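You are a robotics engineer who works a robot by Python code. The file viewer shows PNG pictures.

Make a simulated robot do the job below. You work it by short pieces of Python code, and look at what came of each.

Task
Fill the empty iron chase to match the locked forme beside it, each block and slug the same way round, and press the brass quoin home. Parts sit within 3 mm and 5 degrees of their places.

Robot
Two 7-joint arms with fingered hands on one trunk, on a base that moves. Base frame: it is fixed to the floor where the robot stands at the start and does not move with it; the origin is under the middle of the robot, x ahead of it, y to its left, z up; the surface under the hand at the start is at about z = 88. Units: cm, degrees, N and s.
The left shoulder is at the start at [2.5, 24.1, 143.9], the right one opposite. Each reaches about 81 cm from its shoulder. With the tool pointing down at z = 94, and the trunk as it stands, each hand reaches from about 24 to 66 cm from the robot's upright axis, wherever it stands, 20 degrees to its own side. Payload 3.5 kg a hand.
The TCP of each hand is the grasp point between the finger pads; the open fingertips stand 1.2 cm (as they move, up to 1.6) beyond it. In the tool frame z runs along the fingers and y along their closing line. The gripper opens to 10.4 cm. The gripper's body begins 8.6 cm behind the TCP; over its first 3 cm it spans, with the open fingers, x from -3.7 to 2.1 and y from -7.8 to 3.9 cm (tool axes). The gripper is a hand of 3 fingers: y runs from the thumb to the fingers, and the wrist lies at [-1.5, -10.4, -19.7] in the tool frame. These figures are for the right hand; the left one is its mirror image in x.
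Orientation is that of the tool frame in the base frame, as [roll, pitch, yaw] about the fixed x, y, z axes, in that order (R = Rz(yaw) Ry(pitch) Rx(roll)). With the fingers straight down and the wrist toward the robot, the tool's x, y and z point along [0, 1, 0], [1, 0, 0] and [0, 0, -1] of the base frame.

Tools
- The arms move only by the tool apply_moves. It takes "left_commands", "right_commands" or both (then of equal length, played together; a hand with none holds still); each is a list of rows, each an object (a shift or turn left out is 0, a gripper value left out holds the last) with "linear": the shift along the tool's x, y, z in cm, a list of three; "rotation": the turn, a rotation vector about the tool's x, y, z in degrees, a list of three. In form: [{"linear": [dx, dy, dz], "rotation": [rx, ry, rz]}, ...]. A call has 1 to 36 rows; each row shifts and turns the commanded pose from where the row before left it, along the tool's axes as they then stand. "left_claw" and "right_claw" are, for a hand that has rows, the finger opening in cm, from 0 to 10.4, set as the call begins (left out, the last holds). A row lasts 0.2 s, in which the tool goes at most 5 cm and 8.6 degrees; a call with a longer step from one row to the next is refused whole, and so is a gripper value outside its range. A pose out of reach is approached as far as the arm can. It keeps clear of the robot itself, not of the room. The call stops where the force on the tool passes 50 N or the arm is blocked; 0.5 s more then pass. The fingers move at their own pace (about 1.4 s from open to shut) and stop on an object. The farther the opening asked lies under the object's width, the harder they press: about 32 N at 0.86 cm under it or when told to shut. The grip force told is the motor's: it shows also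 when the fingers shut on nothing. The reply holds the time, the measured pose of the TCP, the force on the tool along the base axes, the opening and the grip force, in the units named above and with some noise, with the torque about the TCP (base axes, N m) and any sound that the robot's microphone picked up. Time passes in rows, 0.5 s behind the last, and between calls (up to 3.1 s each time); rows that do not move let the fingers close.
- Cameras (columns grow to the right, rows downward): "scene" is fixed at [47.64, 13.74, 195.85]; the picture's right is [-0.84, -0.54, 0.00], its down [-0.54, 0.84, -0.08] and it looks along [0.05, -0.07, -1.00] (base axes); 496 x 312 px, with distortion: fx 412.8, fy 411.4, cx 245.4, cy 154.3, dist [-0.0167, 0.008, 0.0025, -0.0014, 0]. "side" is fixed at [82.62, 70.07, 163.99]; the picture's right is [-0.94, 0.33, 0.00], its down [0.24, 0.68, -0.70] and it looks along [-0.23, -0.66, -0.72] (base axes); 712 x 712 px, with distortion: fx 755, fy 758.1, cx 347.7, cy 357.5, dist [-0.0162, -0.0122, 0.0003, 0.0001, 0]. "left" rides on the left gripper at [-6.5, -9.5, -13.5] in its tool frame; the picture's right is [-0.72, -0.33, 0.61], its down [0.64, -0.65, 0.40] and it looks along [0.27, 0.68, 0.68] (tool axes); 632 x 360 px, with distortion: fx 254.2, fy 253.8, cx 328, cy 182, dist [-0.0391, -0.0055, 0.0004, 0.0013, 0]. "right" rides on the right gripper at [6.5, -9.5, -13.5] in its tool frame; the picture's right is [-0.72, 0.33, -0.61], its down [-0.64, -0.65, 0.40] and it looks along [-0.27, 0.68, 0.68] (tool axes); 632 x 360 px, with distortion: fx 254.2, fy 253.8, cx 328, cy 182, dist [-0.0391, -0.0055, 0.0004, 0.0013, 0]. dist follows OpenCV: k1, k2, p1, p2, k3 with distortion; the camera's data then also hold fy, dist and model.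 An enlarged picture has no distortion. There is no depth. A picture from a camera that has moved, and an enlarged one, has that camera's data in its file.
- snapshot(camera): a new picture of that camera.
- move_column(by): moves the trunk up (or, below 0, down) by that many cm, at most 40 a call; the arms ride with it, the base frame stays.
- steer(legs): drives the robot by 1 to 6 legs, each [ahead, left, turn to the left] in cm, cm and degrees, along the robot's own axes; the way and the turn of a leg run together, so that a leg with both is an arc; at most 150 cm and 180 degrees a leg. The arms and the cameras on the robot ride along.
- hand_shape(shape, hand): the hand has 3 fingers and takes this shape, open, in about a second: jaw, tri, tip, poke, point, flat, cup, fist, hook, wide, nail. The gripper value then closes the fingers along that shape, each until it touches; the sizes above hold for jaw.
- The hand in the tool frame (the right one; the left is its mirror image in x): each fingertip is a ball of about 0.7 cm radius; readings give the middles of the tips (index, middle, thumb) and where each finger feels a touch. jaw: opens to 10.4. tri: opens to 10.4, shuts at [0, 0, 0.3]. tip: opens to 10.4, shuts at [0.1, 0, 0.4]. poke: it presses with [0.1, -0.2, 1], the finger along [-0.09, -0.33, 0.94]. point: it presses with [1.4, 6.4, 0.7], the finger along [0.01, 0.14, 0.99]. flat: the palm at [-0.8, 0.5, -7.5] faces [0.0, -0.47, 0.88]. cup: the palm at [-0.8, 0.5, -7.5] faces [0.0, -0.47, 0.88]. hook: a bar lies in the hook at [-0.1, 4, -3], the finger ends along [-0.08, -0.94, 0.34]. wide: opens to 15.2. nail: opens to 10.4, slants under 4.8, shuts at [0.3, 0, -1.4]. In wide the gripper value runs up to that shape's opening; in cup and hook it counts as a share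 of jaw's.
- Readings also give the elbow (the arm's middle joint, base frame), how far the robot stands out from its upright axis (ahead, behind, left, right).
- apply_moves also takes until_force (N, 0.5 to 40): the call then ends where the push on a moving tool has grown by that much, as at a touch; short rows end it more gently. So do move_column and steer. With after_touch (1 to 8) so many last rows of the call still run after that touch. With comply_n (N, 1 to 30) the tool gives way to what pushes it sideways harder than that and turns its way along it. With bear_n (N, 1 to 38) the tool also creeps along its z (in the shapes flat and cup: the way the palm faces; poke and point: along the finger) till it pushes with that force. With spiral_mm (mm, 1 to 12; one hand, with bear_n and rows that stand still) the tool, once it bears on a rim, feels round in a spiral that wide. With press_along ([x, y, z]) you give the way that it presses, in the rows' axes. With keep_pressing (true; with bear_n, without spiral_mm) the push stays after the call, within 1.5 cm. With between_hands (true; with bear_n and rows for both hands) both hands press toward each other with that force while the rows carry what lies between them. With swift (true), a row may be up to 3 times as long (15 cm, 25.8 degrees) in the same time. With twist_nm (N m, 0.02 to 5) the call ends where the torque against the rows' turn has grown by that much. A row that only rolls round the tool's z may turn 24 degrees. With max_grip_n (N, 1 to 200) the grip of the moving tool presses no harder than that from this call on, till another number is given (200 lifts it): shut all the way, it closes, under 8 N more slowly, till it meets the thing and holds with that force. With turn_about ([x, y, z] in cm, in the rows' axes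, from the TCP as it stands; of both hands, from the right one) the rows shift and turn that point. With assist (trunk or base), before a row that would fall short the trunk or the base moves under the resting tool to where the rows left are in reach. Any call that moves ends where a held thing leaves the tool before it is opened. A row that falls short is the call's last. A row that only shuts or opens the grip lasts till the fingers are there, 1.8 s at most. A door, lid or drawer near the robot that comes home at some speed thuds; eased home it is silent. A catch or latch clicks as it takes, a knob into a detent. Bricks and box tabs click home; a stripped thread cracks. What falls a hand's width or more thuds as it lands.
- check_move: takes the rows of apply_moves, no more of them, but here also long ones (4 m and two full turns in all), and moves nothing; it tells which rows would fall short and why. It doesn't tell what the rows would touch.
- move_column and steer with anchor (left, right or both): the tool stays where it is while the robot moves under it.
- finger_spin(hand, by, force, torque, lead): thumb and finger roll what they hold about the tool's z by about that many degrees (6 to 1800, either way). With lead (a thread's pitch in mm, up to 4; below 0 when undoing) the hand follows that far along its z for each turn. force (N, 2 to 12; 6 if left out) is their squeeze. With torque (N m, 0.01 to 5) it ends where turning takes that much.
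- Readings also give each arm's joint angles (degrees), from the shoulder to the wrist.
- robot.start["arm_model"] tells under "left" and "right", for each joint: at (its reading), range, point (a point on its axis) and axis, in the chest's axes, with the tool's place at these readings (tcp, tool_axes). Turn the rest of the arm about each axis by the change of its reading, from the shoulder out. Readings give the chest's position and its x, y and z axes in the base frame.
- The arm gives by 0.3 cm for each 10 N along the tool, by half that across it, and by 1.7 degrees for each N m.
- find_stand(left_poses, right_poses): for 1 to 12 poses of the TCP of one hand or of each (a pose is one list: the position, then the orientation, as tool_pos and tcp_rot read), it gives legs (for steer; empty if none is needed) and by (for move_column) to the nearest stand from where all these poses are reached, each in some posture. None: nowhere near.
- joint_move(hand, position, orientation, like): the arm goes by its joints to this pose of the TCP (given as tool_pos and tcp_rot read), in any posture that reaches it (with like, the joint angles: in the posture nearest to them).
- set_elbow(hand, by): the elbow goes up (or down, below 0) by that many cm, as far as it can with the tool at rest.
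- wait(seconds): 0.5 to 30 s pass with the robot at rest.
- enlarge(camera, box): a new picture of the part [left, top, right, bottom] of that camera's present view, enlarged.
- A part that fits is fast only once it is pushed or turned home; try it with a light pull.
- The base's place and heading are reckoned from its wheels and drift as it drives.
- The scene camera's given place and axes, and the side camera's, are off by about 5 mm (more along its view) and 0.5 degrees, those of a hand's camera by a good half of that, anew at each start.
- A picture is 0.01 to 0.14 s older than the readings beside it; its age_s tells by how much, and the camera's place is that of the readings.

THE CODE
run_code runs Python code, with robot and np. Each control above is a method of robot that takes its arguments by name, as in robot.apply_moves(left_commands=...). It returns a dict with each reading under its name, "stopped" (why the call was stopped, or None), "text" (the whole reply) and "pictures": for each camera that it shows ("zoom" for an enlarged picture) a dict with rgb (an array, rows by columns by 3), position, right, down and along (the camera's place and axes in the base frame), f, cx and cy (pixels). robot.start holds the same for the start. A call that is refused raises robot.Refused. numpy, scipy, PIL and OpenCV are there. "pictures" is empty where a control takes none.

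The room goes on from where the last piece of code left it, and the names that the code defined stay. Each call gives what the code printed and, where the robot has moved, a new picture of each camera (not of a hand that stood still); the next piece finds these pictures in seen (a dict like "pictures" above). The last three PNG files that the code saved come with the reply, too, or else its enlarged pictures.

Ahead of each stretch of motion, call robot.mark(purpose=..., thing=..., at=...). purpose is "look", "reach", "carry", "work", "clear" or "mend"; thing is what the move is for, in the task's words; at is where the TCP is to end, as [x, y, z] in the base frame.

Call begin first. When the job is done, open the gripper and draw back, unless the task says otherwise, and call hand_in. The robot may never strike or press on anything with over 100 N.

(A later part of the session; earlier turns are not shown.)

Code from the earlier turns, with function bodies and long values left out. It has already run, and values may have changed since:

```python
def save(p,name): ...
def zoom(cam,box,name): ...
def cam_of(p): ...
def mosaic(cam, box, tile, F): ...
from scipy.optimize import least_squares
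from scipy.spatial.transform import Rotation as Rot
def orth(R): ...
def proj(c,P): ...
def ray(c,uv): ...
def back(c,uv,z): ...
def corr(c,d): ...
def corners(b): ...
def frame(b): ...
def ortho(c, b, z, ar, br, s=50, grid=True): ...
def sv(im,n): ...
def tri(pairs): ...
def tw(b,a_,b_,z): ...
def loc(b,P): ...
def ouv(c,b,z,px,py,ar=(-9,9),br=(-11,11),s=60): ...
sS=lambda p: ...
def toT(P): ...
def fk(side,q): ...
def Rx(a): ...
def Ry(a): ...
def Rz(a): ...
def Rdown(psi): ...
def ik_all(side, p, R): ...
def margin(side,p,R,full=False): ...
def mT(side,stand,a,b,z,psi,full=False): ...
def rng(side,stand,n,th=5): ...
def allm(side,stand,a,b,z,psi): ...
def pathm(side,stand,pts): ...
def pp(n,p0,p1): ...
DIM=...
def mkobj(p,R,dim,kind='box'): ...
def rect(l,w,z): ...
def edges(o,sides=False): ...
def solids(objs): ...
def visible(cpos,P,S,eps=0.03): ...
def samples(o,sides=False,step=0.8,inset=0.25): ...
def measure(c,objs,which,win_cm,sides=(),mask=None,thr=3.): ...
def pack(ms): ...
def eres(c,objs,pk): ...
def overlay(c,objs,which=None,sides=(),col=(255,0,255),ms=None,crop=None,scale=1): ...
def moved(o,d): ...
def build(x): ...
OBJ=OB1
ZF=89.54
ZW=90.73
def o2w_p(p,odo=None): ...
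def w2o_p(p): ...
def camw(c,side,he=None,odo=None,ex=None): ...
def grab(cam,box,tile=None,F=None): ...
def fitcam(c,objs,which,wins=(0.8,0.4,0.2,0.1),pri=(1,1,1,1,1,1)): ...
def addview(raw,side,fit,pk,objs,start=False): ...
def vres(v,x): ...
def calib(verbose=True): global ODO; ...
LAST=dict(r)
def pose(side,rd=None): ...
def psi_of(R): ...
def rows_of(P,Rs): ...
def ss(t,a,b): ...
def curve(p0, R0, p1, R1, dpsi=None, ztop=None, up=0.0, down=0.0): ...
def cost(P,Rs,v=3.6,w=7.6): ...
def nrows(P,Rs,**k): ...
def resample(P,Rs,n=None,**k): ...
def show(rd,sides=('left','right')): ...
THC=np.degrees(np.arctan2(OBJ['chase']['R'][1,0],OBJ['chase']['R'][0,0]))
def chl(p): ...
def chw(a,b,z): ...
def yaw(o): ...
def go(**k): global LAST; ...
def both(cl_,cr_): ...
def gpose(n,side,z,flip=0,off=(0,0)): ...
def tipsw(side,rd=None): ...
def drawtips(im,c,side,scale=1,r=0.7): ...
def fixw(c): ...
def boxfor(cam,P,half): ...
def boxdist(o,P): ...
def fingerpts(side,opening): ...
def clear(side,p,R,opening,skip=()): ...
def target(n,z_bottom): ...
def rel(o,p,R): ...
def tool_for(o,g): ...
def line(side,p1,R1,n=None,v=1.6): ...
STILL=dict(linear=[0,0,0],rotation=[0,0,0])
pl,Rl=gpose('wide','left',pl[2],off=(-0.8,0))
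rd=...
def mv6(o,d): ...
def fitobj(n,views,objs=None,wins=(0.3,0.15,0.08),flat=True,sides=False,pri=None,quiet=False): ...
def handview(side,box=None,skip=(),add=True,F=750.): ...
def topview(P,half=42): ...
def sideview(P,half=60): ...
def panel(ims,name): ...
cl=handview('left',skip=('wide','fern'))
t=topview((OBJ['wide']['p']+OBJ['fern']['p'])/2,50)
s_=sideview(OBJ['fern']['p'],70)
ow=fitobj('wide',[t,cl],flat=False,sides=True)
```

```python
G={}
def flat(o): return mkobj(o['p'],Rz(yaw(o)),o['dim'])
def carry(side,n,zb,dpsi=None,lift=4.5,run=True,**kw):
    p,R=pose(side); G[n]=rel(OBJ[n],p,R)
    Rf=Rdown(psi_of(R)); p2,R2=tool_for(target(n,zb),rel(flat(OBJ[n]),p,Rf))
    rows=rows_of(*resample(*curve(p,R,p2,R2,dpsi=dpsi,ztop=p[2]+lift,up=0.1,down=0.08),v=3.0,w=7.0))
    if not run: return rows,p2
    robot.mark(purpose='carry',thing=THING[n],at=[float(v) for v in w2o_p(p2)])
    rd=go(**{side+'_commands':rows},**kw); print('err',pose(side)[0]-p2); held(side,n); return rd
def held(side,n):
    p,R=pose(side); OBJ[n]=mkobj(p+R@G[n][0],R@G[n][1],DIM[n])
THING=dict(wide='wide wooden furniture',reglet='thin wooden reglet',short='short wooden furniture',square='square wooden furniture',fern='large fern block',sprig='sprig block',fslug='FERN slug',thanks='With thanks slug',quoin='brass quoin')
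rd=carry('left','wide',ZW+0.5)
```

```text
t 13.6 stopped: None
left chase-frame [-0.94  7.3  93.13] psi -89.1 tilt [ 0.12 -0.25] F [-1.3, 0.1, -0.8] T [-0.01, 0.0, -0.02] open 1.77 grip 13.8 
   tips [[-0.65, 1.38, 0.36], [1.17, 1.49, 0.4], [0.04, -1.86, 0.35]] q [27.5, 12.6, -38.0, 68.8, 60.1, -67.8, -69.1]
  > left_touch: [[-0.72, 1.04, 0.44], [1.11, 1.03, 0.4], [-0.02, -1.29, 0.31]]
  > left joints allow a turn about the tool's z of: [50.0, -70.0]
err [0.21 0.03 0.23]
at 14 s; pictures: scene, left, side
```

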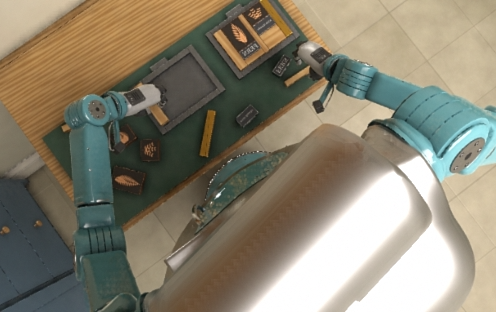

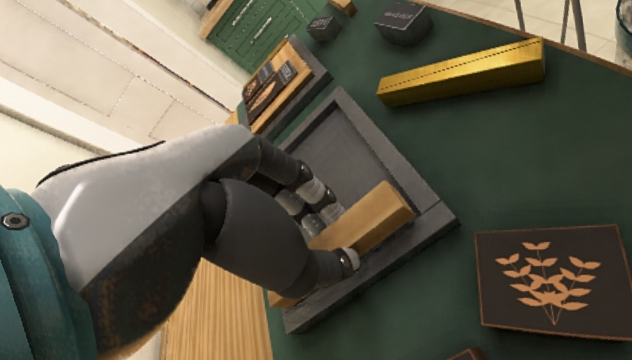

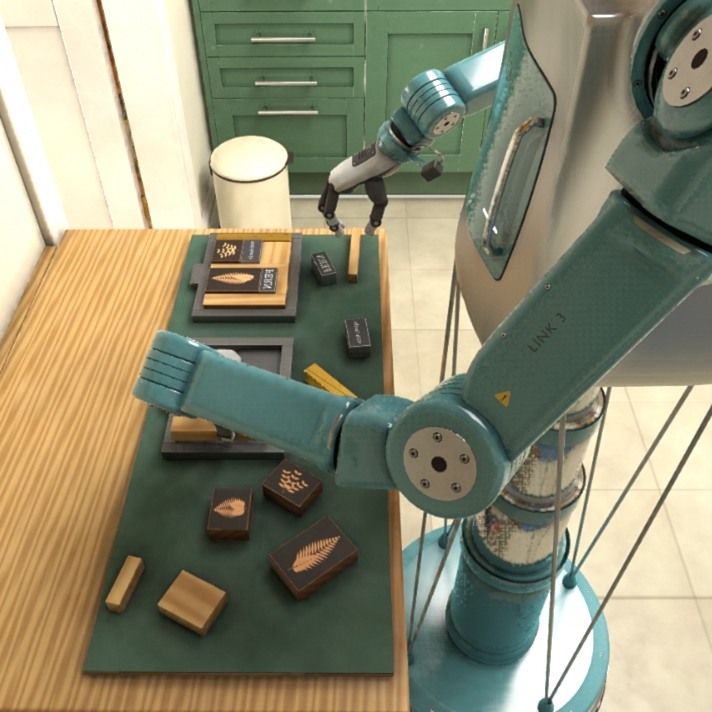

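```python
def spheres(side):
    sx=-1 if side=='left' else 1; tp=np.array(LAST[side+'_fingertips']); S=[]
    def chain(pts,rs):
        for i in range(len(pts)-1):
            for k in np.linspace(0,1,5): S.append(np.r_[np.array(pts[i])*(1-k)+np.array(pts[i+1])*k,rs[i]*(1-k)+rs[i+1]*k])
    for t,x in ((tp[0],1.2*sx),(tp[1],-1.5*sx)):
        chain([t,(t[0],t[1]*0.8+1.7,-1.2),((t[0]+x)/2,t[1]*0.55+3.2,-3.6),(x,2.6,-8.5)],[.8,1.0,1.15,1.3])
    t=tp[2]; chain([t,(0,t[1]*0.85-1.3,-1.5),(0,t[1]*0.5-3.0,-5),(0,-3.8,-8.5)],[.9,1.05,1.4,1.9])
    chain([(-.3*sx,0.5,-10),(-.8*sx,-5,-13),(-1.5*sx,-8,-16.5)],[3.0,3.0,3.2])
    S=np.array(S); p,R=pose(side); return np.c_[p+S[:,:3]@R.T,S[:,3]]
_vis0=visible
OCC=np.zeros((0,4))
def visible(cpos,P,S,eps=0.03):
    v=_vis0(cpos,P,S,eps)
    if len(OCC) and len(P):
        d=cpos-P; L=np.linalg.norm(d,axis=1); d=d/L[:,None]
        w=OCC[None,:,:3]-P[:,None]; t=np.clip((w*d[:,None]).sum(2),0,L[:,None]-3)
        v&=(np.linalg.norm(w-t[...,None]*d[:,None],axis=2)>OCC[None,:,3]).all(1)
    return v
def upd():
    global OCC
    OCC=np.r_[spheres('left'),spheres('right')]
upd()
cl=handview('left',[240,0,632,360],skip=('wide',)); calib(False)
t=topview(OBJ['wide']['p']); s_=sideview(OBJ['wide']['p'])
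oc=fitobj('chase',[t,s_],wins=(0.1,0.08))
ow=fitobj('wide',[t,s_,cl],flat=False,sides=True); OBJ['wide']=ow
print(rel(ow,*pose('left')))
sv(drawtips(overlay(cl,OBJ,sides=['wide']),cl,'left'),'ovl.png'); panel([overlay(t,OBJ,scale=2,sides=['wide']),overlay(s_,OBJ,sides=['wide'])],'ovf.png')
```

```text
left 8 (1225, 1321, 3)
left fit [ 0.07  0.06  0.   -0.08 -0.05  0.14] 462 med 0.015 inl 0.88
HE L [ 0.07 -0.22  0.37 -0.24  0.23 -0.33] R [ 0.14  0.05  0.15 -0.13  0.18 -0.06] ODO [-0.29  0.14 -0.12 -0.16] +- [0.05 0.08 0.18 0.09]
chase moved [ 0.01  0.03 -0.   -0.   -0.   -0.06] -> chase frame [-0.    0.03 90.71] yaw -0.06 tilt(a,b) [-0.01  0.  ] [('scene', 33, 33), ('side', 38, 38)]
wide moved [ 0.09  0.14 -0.11 -2.83  1.54  0.15] -> chase frame [ 0.22  7.56 93.35] yaw 0.05 tilt(a,b) [0.2  1.54] [('scene', 17, 27), ('side', 20, 27), ('left', 18, 26)]
(array([ 1.16, -0.23, -0.23]), array([[ 1.  ,  0.01,  0.01],
       [ 0.01, -1.  , -0.02],
       [ 0.01,  0.02, -1.  ]]))
at 14 s; pictures: ovl.png, ovf.png
```

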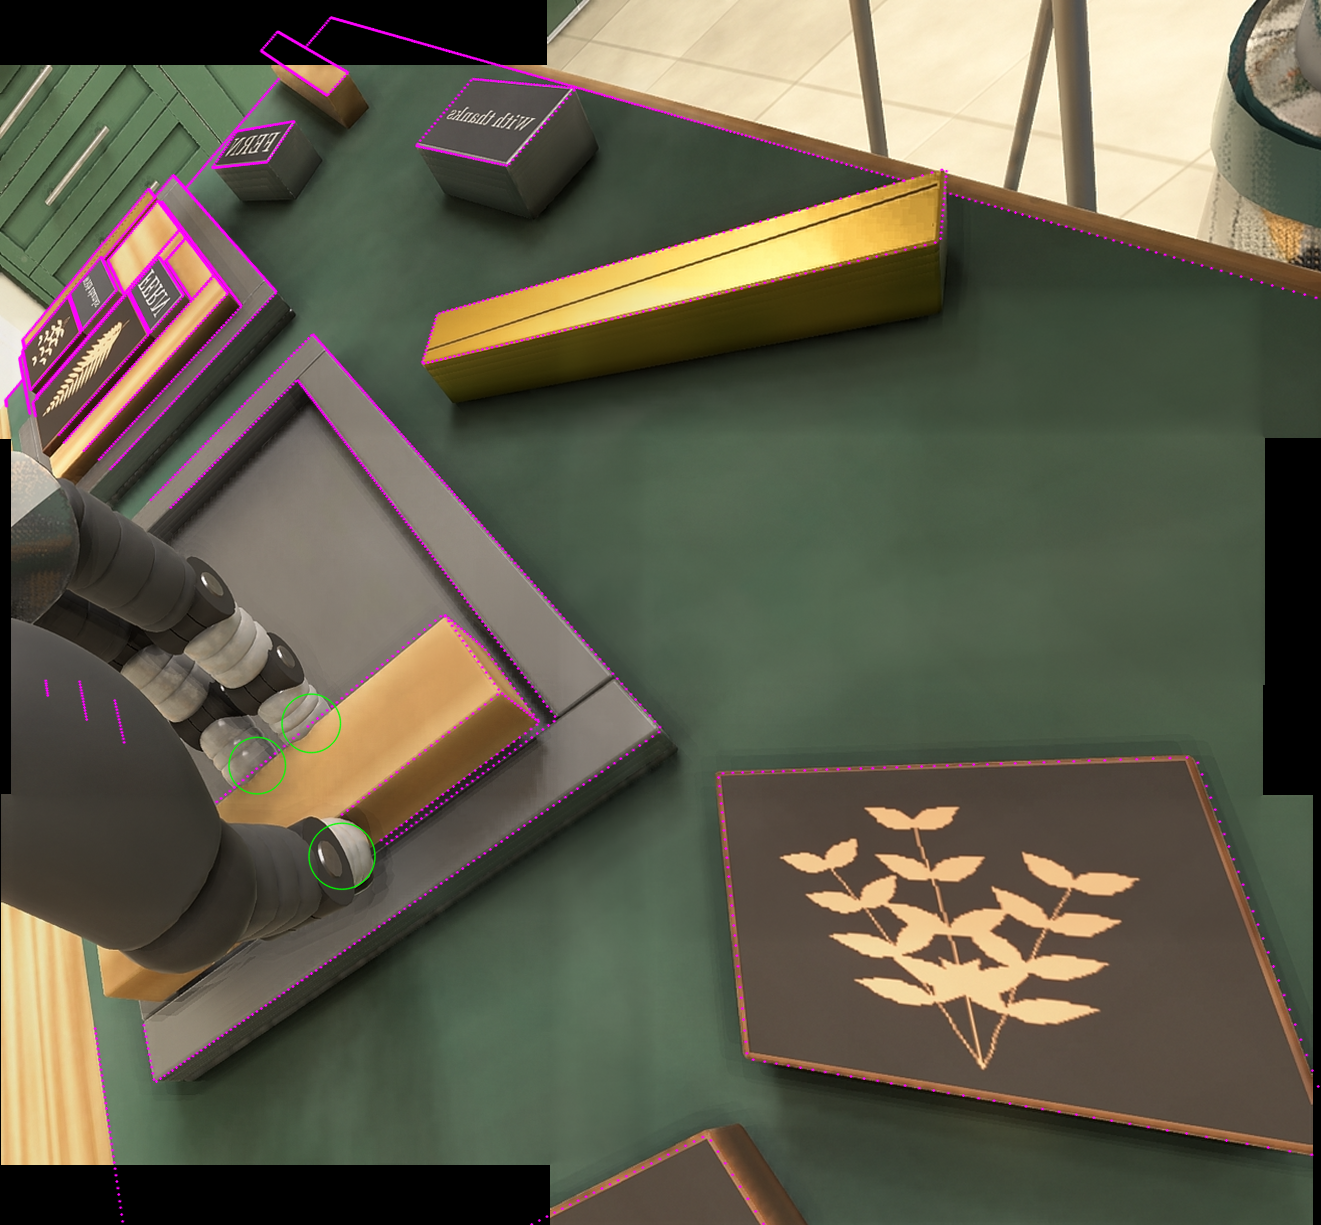

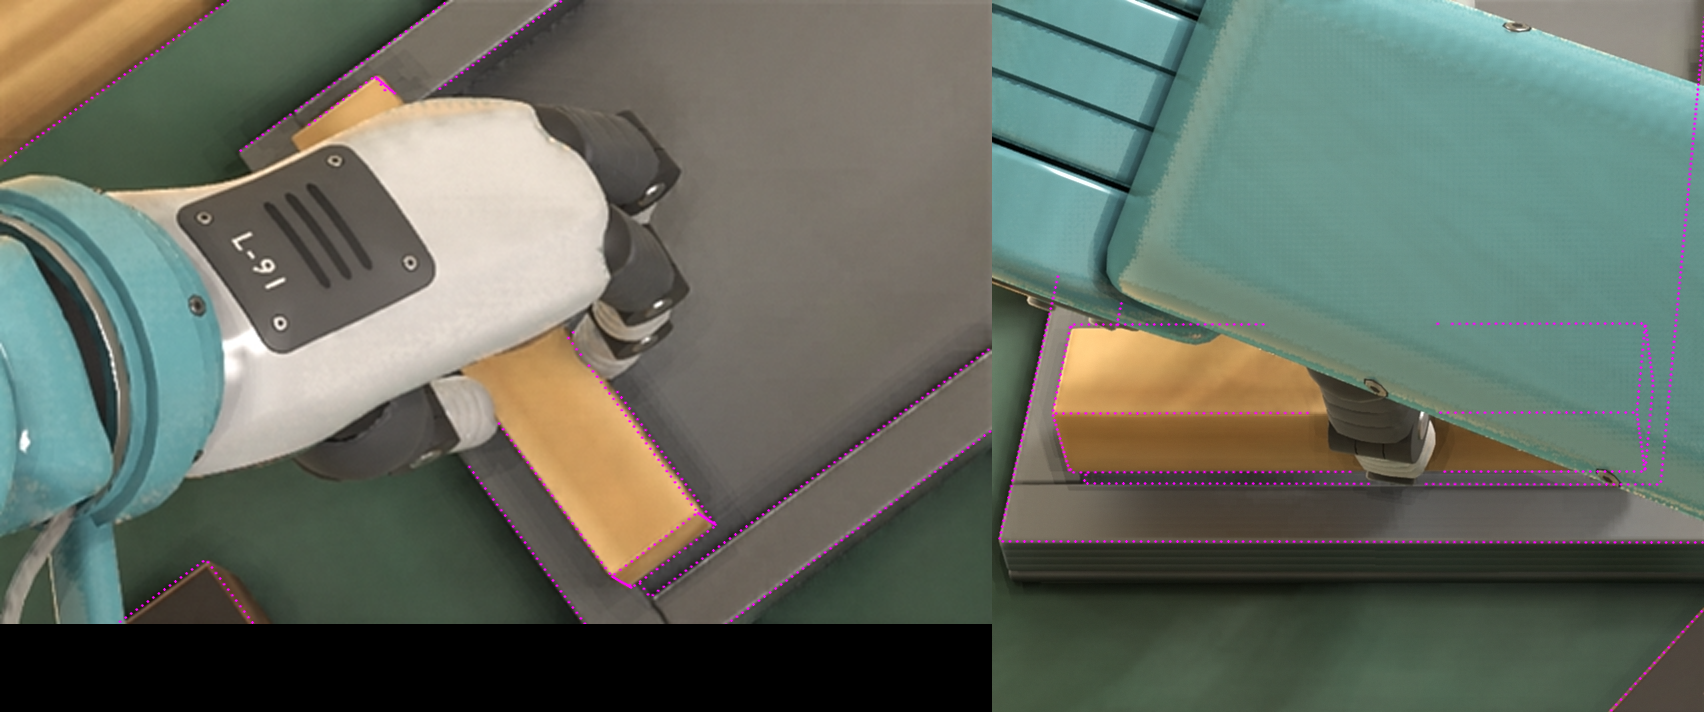

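```python
def nudge(side,d_ch,dyaw=0,tilt=(0,0),n=2,about=None,lateral_first=True):
    # relative move in chase axes; turns about the point 'about'
    p,R=pose(side); A=OBJ['chase']['R']; d=A@np.array(d_ch,float); c=p if about is None else about
    rv=np.radians(A@np.array([-tilt[1],tilt[0],dyaw]))
    P=[];Rs=[]
    for k in np.linspace(0,1,n+1):
        kl=min(1,k*2) if lateral_first else k
        Q=Rot.from_rotvec(rv*kl).as_matrix(); P.append(c+Q@(p-c)+d*np.array([kl,kl,k])); Rs.append(Q@R)
    return rows_of(np.array(P),np.array(Rs))
def look(side,n,top=True,sidecam=True,box=None,other=None,otherbox=None,sides=True,pics=True,**k):
    upd(); V=[]
    cl=handview(side,box or ([240,60,520,360] if side=='left' else [112,60,392,360]),skip=(n,)); V.append(cl)
    ims=[]
    if top: V.append(topview(OBJ[n]['p']))
    if sidecam: V.append(sideview(OBJ[n]['p']))
    if other: V.append(handview(other,otherbox,skip=(n,),add=False))
    OBJ[n]=fitobj(n,V,flat=False,sides=sides,**k); G[n]=rel(OBJ[n],*pose(side)); print('in hand',G[n][0])
    if pics:
        sv(overlay(cl,OBJ,sides=[n]),'ovl.png')
        if len(V)>1: panel([overlay(c,OBJ,scale=2 if c['name']=='scene' else 1,sides=[n]) for c in V[1:]],'ovf.png')
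    return V
G['wide']=rel(OBJ['wide'],*pose('left'))
p_before=pose('left')[0]
rd=go(left_commands=nudge('left',[-0.22,-0.27,-0.42],tilt=(0,-0.8),about=OBJ['wide']['p'])); held('left','wide')
print('predicted',chl(OBJ['wide']['p']))
V=look('left','wide',wins=(0.15,0.08))
```

```text
t 14.3 stopped: None
left chase-frame [-1.06  7.07 92.67] psi -89.1 tilt [0.32 0.31] F [0.1, -0.1, 0.0] T [-0.03, 0.02, 0.02] open 1.77 grip 14.0 
   tips [[-0.65, 1.38, 0.36], [1.17, 1.49, 0.4], [0.04, -1.86, 0.35]] q [27.5, 12.1, -38.6, 68.2, 59.2, -67.4, -68.7]
  > left_touch: [[-0.67, 1.03, 0.4], [1.04, 0.94, 0.43], [-0.07, -1.34, 0.3]]
  > left joints allow a turn about the tool's z of: [50.0, -70.0]
predicted [ 0.1   7.32 92.91]
left 6 (927, 884, 3)
left fit [-0.03  0.11 -0.09 -0.21 -0.19  0.02] 275 med 0.015 inl 0.84
wide moved [-0.05  0.01 -0.09  0.99  0.81 -0.28] -> chase frame [ 0.04  7.31 92.82] yaw -0.22 tilt(a,b) [1.31 0.29] [('left', 21, 26), ('scene', 15, 26), ('side', 23, 28)]
in hand [ 1.11 -0.23 -0.14]
at 14 s; pictures: scene, left, side, ovl.png, ovf.png
```

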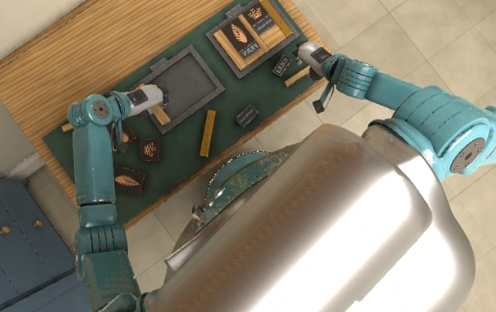

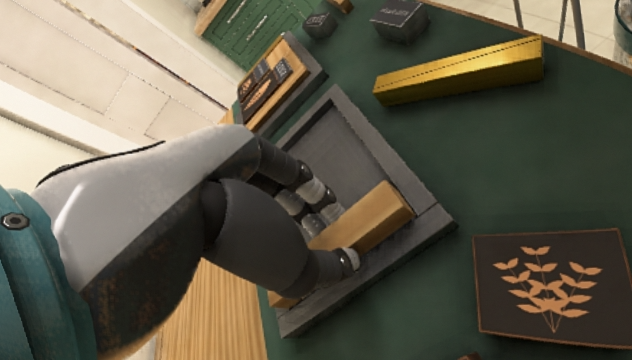

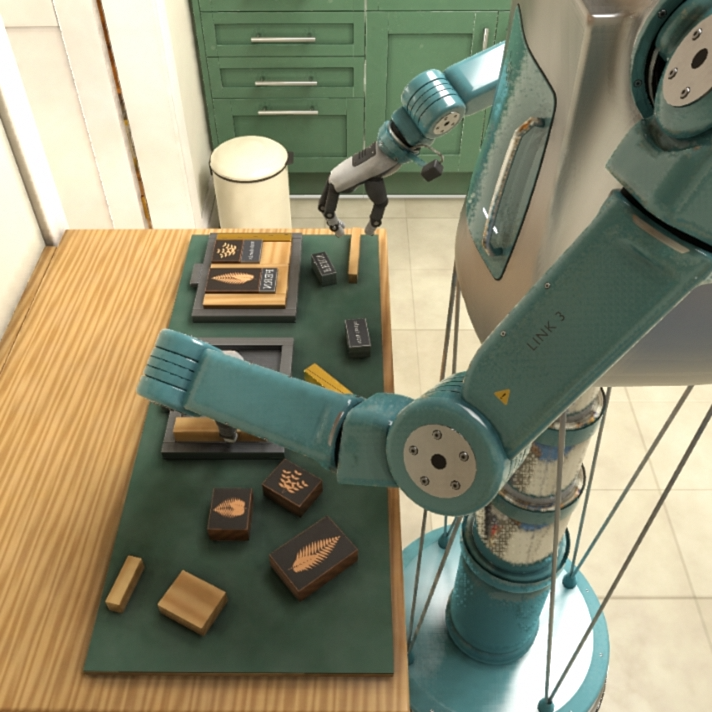

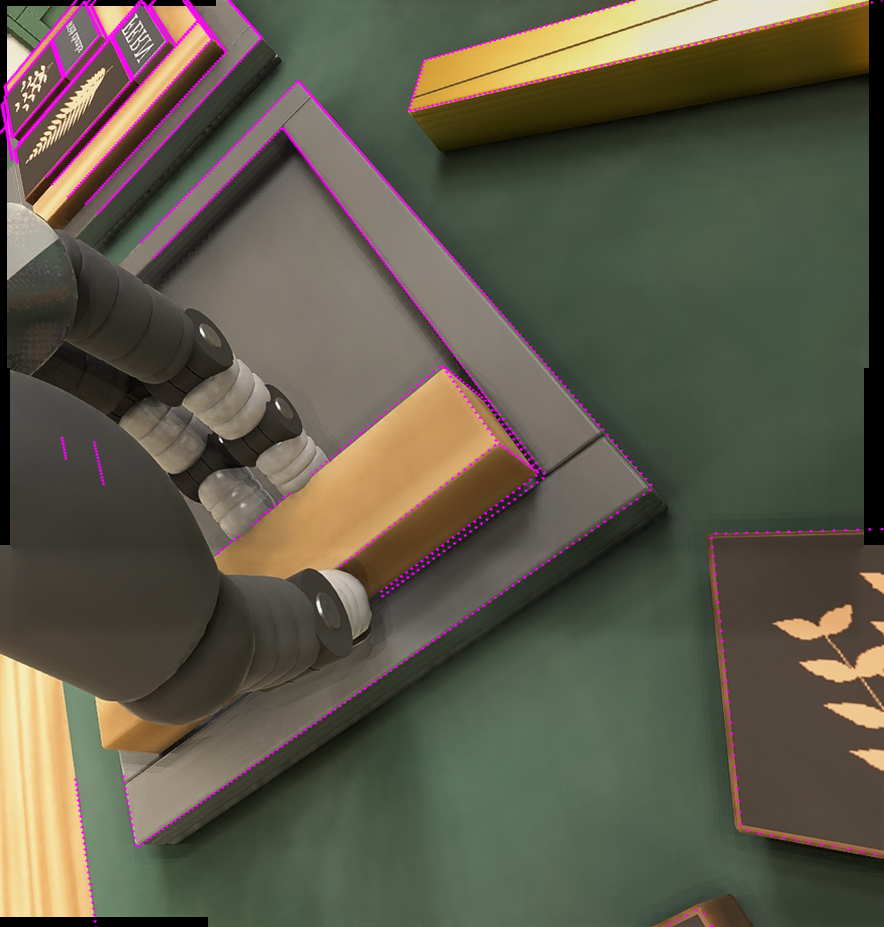

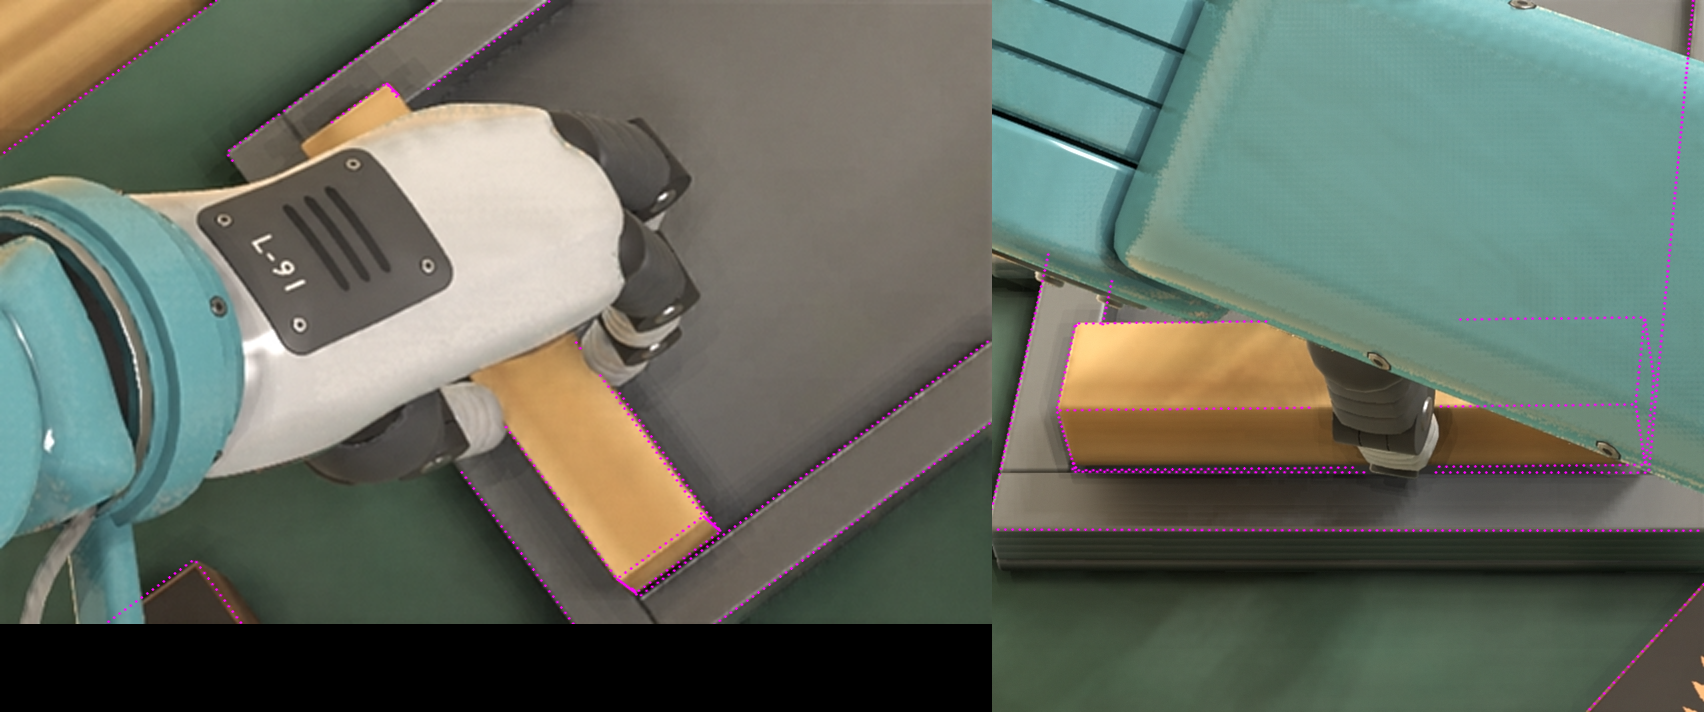

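```python
rows=nudge('left',[0,-0.04,-0.1],n=1)+nudge('left',[0,0,-1.25],n=7)
rd=go(left_commands=rows,until_force=3.5); held('left','wide')
print('predicted',chl(OBJ['wide']['p']))
V=look('left','wide',wins=(0.2,0.1,0.08))
```

```text
t 16.5 stopped: stopped in row 8 (left hand): the force on the tool changed by as much as was asked; the commanded pose now lies on the row's line, as far along as the tool got
left chase-frame [-1.09  6.99 91.81] psi -89.1 tilt [0.35 0.41] F [-0.6, -0.6, -0.8] T [0.04, 0.03, 0.01] open 1.82 grip 14.3 
   tips [[-0.65, 1.38, 0.36], [1.17, 1.49, 0.4], [-0.02, -1.84, 0.36]] q [27.5, 11.4, -38.7, 66.0, 59.3, -66.2, -70.2]
  > left_touch: [[-0.74, 0.94, 0.42], [1.13, 0.96, 0.41], [0.0, -1.42, 0.38]]
  > left joints allow a turn about the tool's z of: [40.0, -70.0]
  > stopped in row 8 (left hand): the force on the tool changed by as much as was asked; the commanded pose now lies on the row's line, as far along as the tool got
predicted [ 0.02  7.24 91.96]
left 6 (927, 884, 3)
left fit [-0.14  0.03 -0.06 -0.17 -0.15  0.04] 245 med 0.016 inl 0.87
wide moved [ 0.01  0.01 -0.06  1.36 -0.79 -0.07] -> chase frame [ 0.03  7.25 91.89] yaw -0.25 tilt(a,b) [ 1.04 -1.37] [('left', 17, 17), ('scene', 20, 23), ('side', 16, 18)]
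in hand [ 1.12 -0.24 -0.08]
at 17 s; pictures: scene, left, side, ovl.png, ovf.png
```

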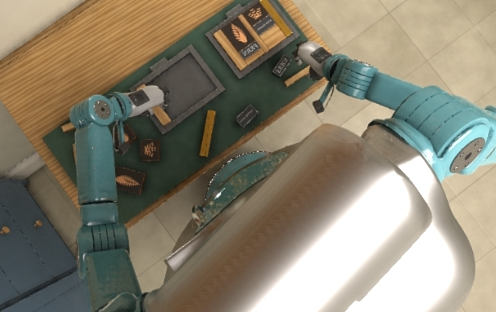

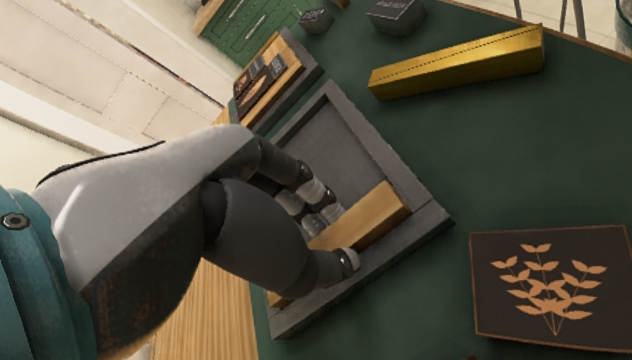

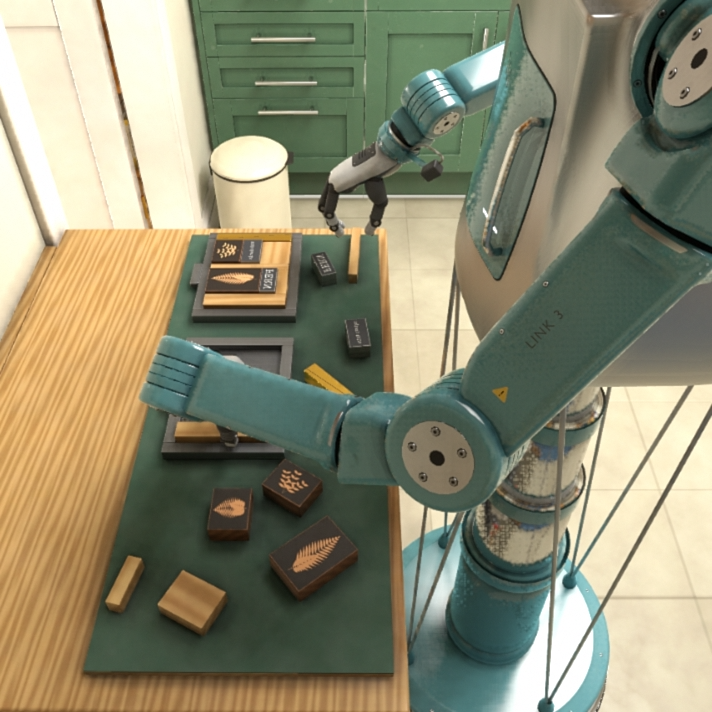

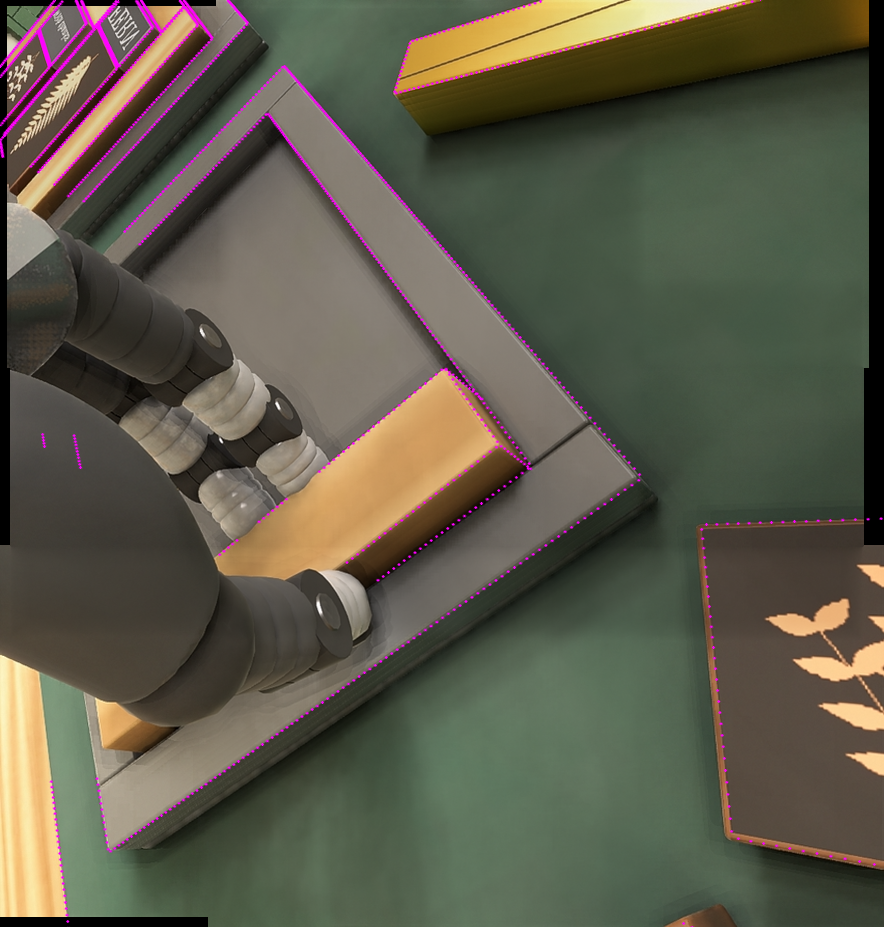

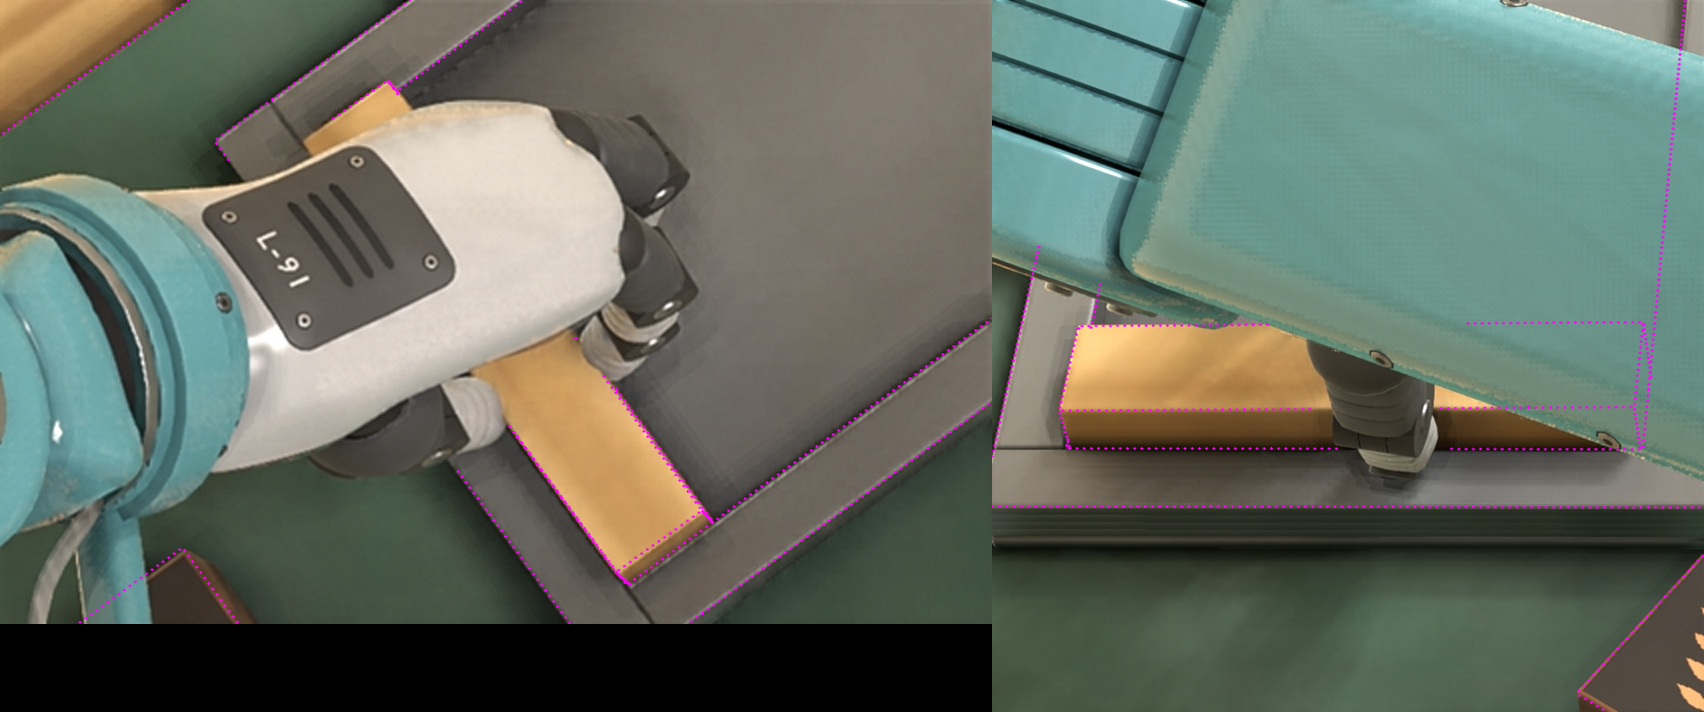

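```python
def fingerpts(side,opening):
    sx=-1 if side=='left' else 1; y=opening/2+0.7; pts=[]; sl=np.interp(opening,[0,3,6,10.4],[1.15,1,0.7,0.2])
    for x in (0.57*sx,-1.12*sx):
        for k in np.linspace(0,1,4): pts.append((x*(1+0.15*k),y+1.2*k*sl,0.4-1.3*k,0.75+0.15*k))
        pts.append((x,y+1.8*sl,-3.4,0.95))
    for k in np.linspace(0,1,4): pts.append((0,-y-0.08-0.95*k*np.interp(opening,[0,3,7,10.4],[1.3,1,0.2,-0.2]),0.3-1.7*k,0.88))
    return np.array(pts)
def seat(n): OBJ[n]=flat(OBJ[n]); OBJ[n]['p'][2]=ZF+DIM[n][2]
def leave(side,p1,R1,claw,n_done,n_next,dpsi=None,ztop=None,hold=2,run=True):
    p,R=pose(side)
    rows=[STILL]*hold+rows_of(*resample(*curve(p,R,p1,R1,dpsi=dpsi,ztop=ztop or max(p1[2]+1.2,p[2]+5),up=0.13,down=0.03)))
    if not run: return rows
    robot.mark(purpose='reach',thing=THING[n_next]+' (after letting go of the '+THING[n_done]+')',at=[float(v) for v in w2o_p(p1)])
    rd=go(**{side+'_commands':rows,side+'_claw':claw}); print('err',pose(side)[0]-p1); return rd
calib(False)
p1,R1=gpose('short','left',94.8)
print(robot.check_move(left_commands=leave('left',p1,R1,3.0,'wide','short',run=False))['text'])
seat('wide')
rd=leave('left',p1,R1,3.0,'wide','short'); upd()
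t=topview(OBJ['wide']['p']); s_=sideview(OBJ['wide']['p'])
OBJ['wide']=fitobj('wide',[t,s_],flat=False,sides=False,wins=(0.2,0.1,0.08),pri=[.3,.3,.2,.5,.5,3])
panel([overlay(t,OBJ,scale=2),overlay(s_,OBJ)],'ovf.png')
pr,Rr=gpose('reglet','right',OBJ['reglet']['p'][2]-0.1); print(clear('right',pr,Rr,3.1),clear('right',pr,Rr,2.5))
```

```text
HE L [ 0.06 -0.21  0.36 -0.3   0.2  -0.36] R [ 0.13  0.07  0.14 -0.11  0.17 -0.08] ODO [-0.28  0.12 -0.11 -0.13] +- [0.05 0.08 0.18 0.08]
every row is in reach
left fingertips at the last pose, as now bent (base frame): [[92.7, 23.9, 94.4], [93.8, 25.4, 94.4], [90.3, 26.3, 94.5]]
t 21.1 stopped: None
left chase-frame [ 7.96 26.88 94.8 ] psi -13.5 tilt [-0.11  0.19] F [0.3, 0.2, 0.2] T [-0.03, 0.03, 0.02] open 2.99 grip 0.2 
   tips [[-0.59, 2.16, 0.39], [1.11, 2.21, 0.37], [-0.07, -2.25, 0.24]] q [16.1, 18.9, -13.8, 79.7, 24.5, -54.2, -5.2]
  > left joints allow a turn about the tool's z of: [70.0, -120.0]
err [-0.31  0.17 -0.  ]
wide moved [-0.08 -0.02  0.01  0.05 -0.09  0.44] -> chase frame [-0.04  7.21 91.55] yaw 0.19 tilt(a,b) [-0.06 -0.08] [('scene', 19, 32), ('side', 21, 21)]
{'fslug': 0.35, 'reglet': 0.8} {'fslug': 0.58, 'reglet': 0.5}
at 21 s; pictures: scene, left, side, ovf.png
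```

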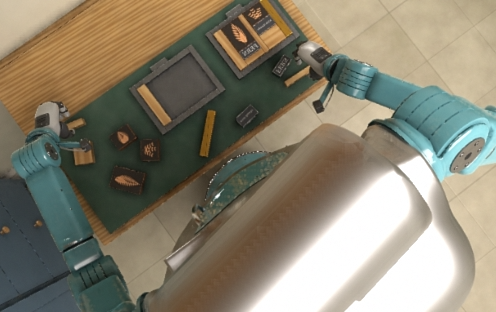

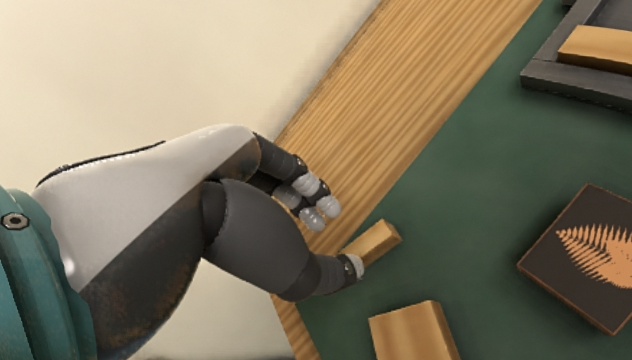

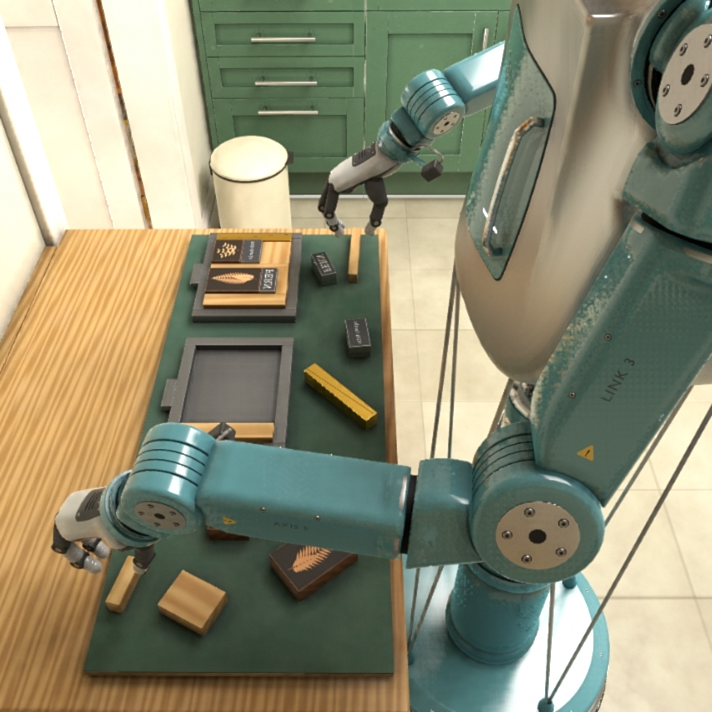

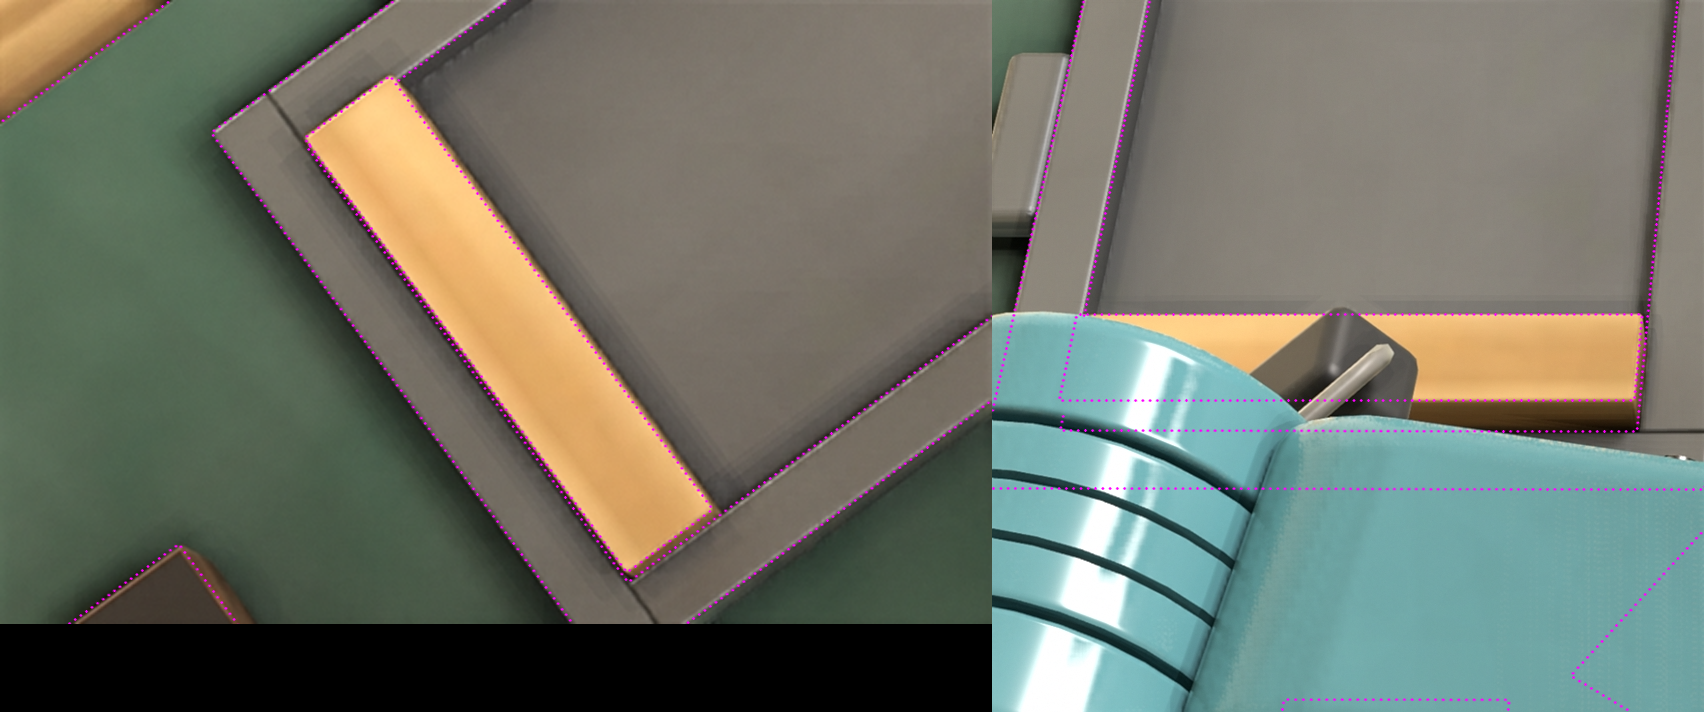

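```python
def pick(side,n,dz,claw,grip,off=(0,0),tol=0.3):
    p,R=gpose(n,side,OBJ[n]['p'][2]+dz,off=off); print('room',clear(side,p,R,claw))
    robot.mark(purpose='reach',thing=THING[n],at=[float(v) for v in w2o_p(p)])
    rd=go(**{side+'_commands':line(side,p,R,v=1.3),side+'_claw':claw},until_force=6)
    e=pose(side)[0]-p; print('err',e)
    if rd['stopped'] is None and np.abs(e).max()<tol:
        rd=go(**{side+'_commands':[STILL],side+'_claw':0},max_grip_n=grip); upd(); return True
    return False
ok=pick('right','reglet',-0.3,2.6,12,off=(-0.3*0,0))
V=look('right','reglet',pri=[.3,.3,.1,2,2,5])
```

```text
room {'fslug': 0.5, 'reglet': 0.55}
t 23.6 stopped: None
right chase-frame [-15.91 -29.13  90.69] psi -3.0 tilt [ 0.37 -0.16] F [0.0, -0.4, 0.1] T [-0.02, -0.03, 0.01] open 2.5 grip 0.1 
   tips [[0.61, 2.0, 0.44], [-1.14, 2.01, 0.38], [-0.01, -2.12, 0.24]] q [-31.6, 34.9, -12.6, 114.1, -3.4, -41.8, 41.9]
  > right joints allow a turn about the tool's z of: [50.0, -50.0]
err [ 0.15 -0.06 -0.15]
t 25.1 stopped: None
right chase-frame [-15.92 -29.12  90.69] psi -3.0 tilt [ 0.37 -0.16] F [0.6, 0.2, -0.2] T [-0.03, 0.01, 0.03] open 0.78 grip 11.9 
   tips [[0.6, 1.0, 0.46], [-1.03, 1.13, 0.39], [-0.02, -1.3, 0.3]] q [-31.6, 34.9, -12.6, 114.1, -3.4, -41.8, 41.9]
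  > left_mean force: [0.13, -0.23, 0.01]
  > right_mean force: [-0.01, -0.1, 0.26]
  > right_touch: [[0.54, 0.59, 0.41], [-1.05, 0.61, 0.35], [0.0, -0.73, 0.36]]
  > right joints allow a turn about the tool's z of: [50.0, -50.0]
right 6 (942, 900, 3)
right fit [ 0.09  0.04 -0.11  0.01  0.13  0.03] 172 med 0.016 inl 0.89
reglet moved [ 0.05 -0.09  0.09 -0.16  1.28  1.59] -> chase frame [-16.02 -29.39  91.23] yaw -91.40 tilt(a,b) [1.14 0.61] [('right', 20, 23), ('scene', 25, 25), ('side', 37, 48)]
in hand [-0.27 -0.08 -0.54]
at 25 s; pictures: scene, right, side, ovl.png, ovf.png
```

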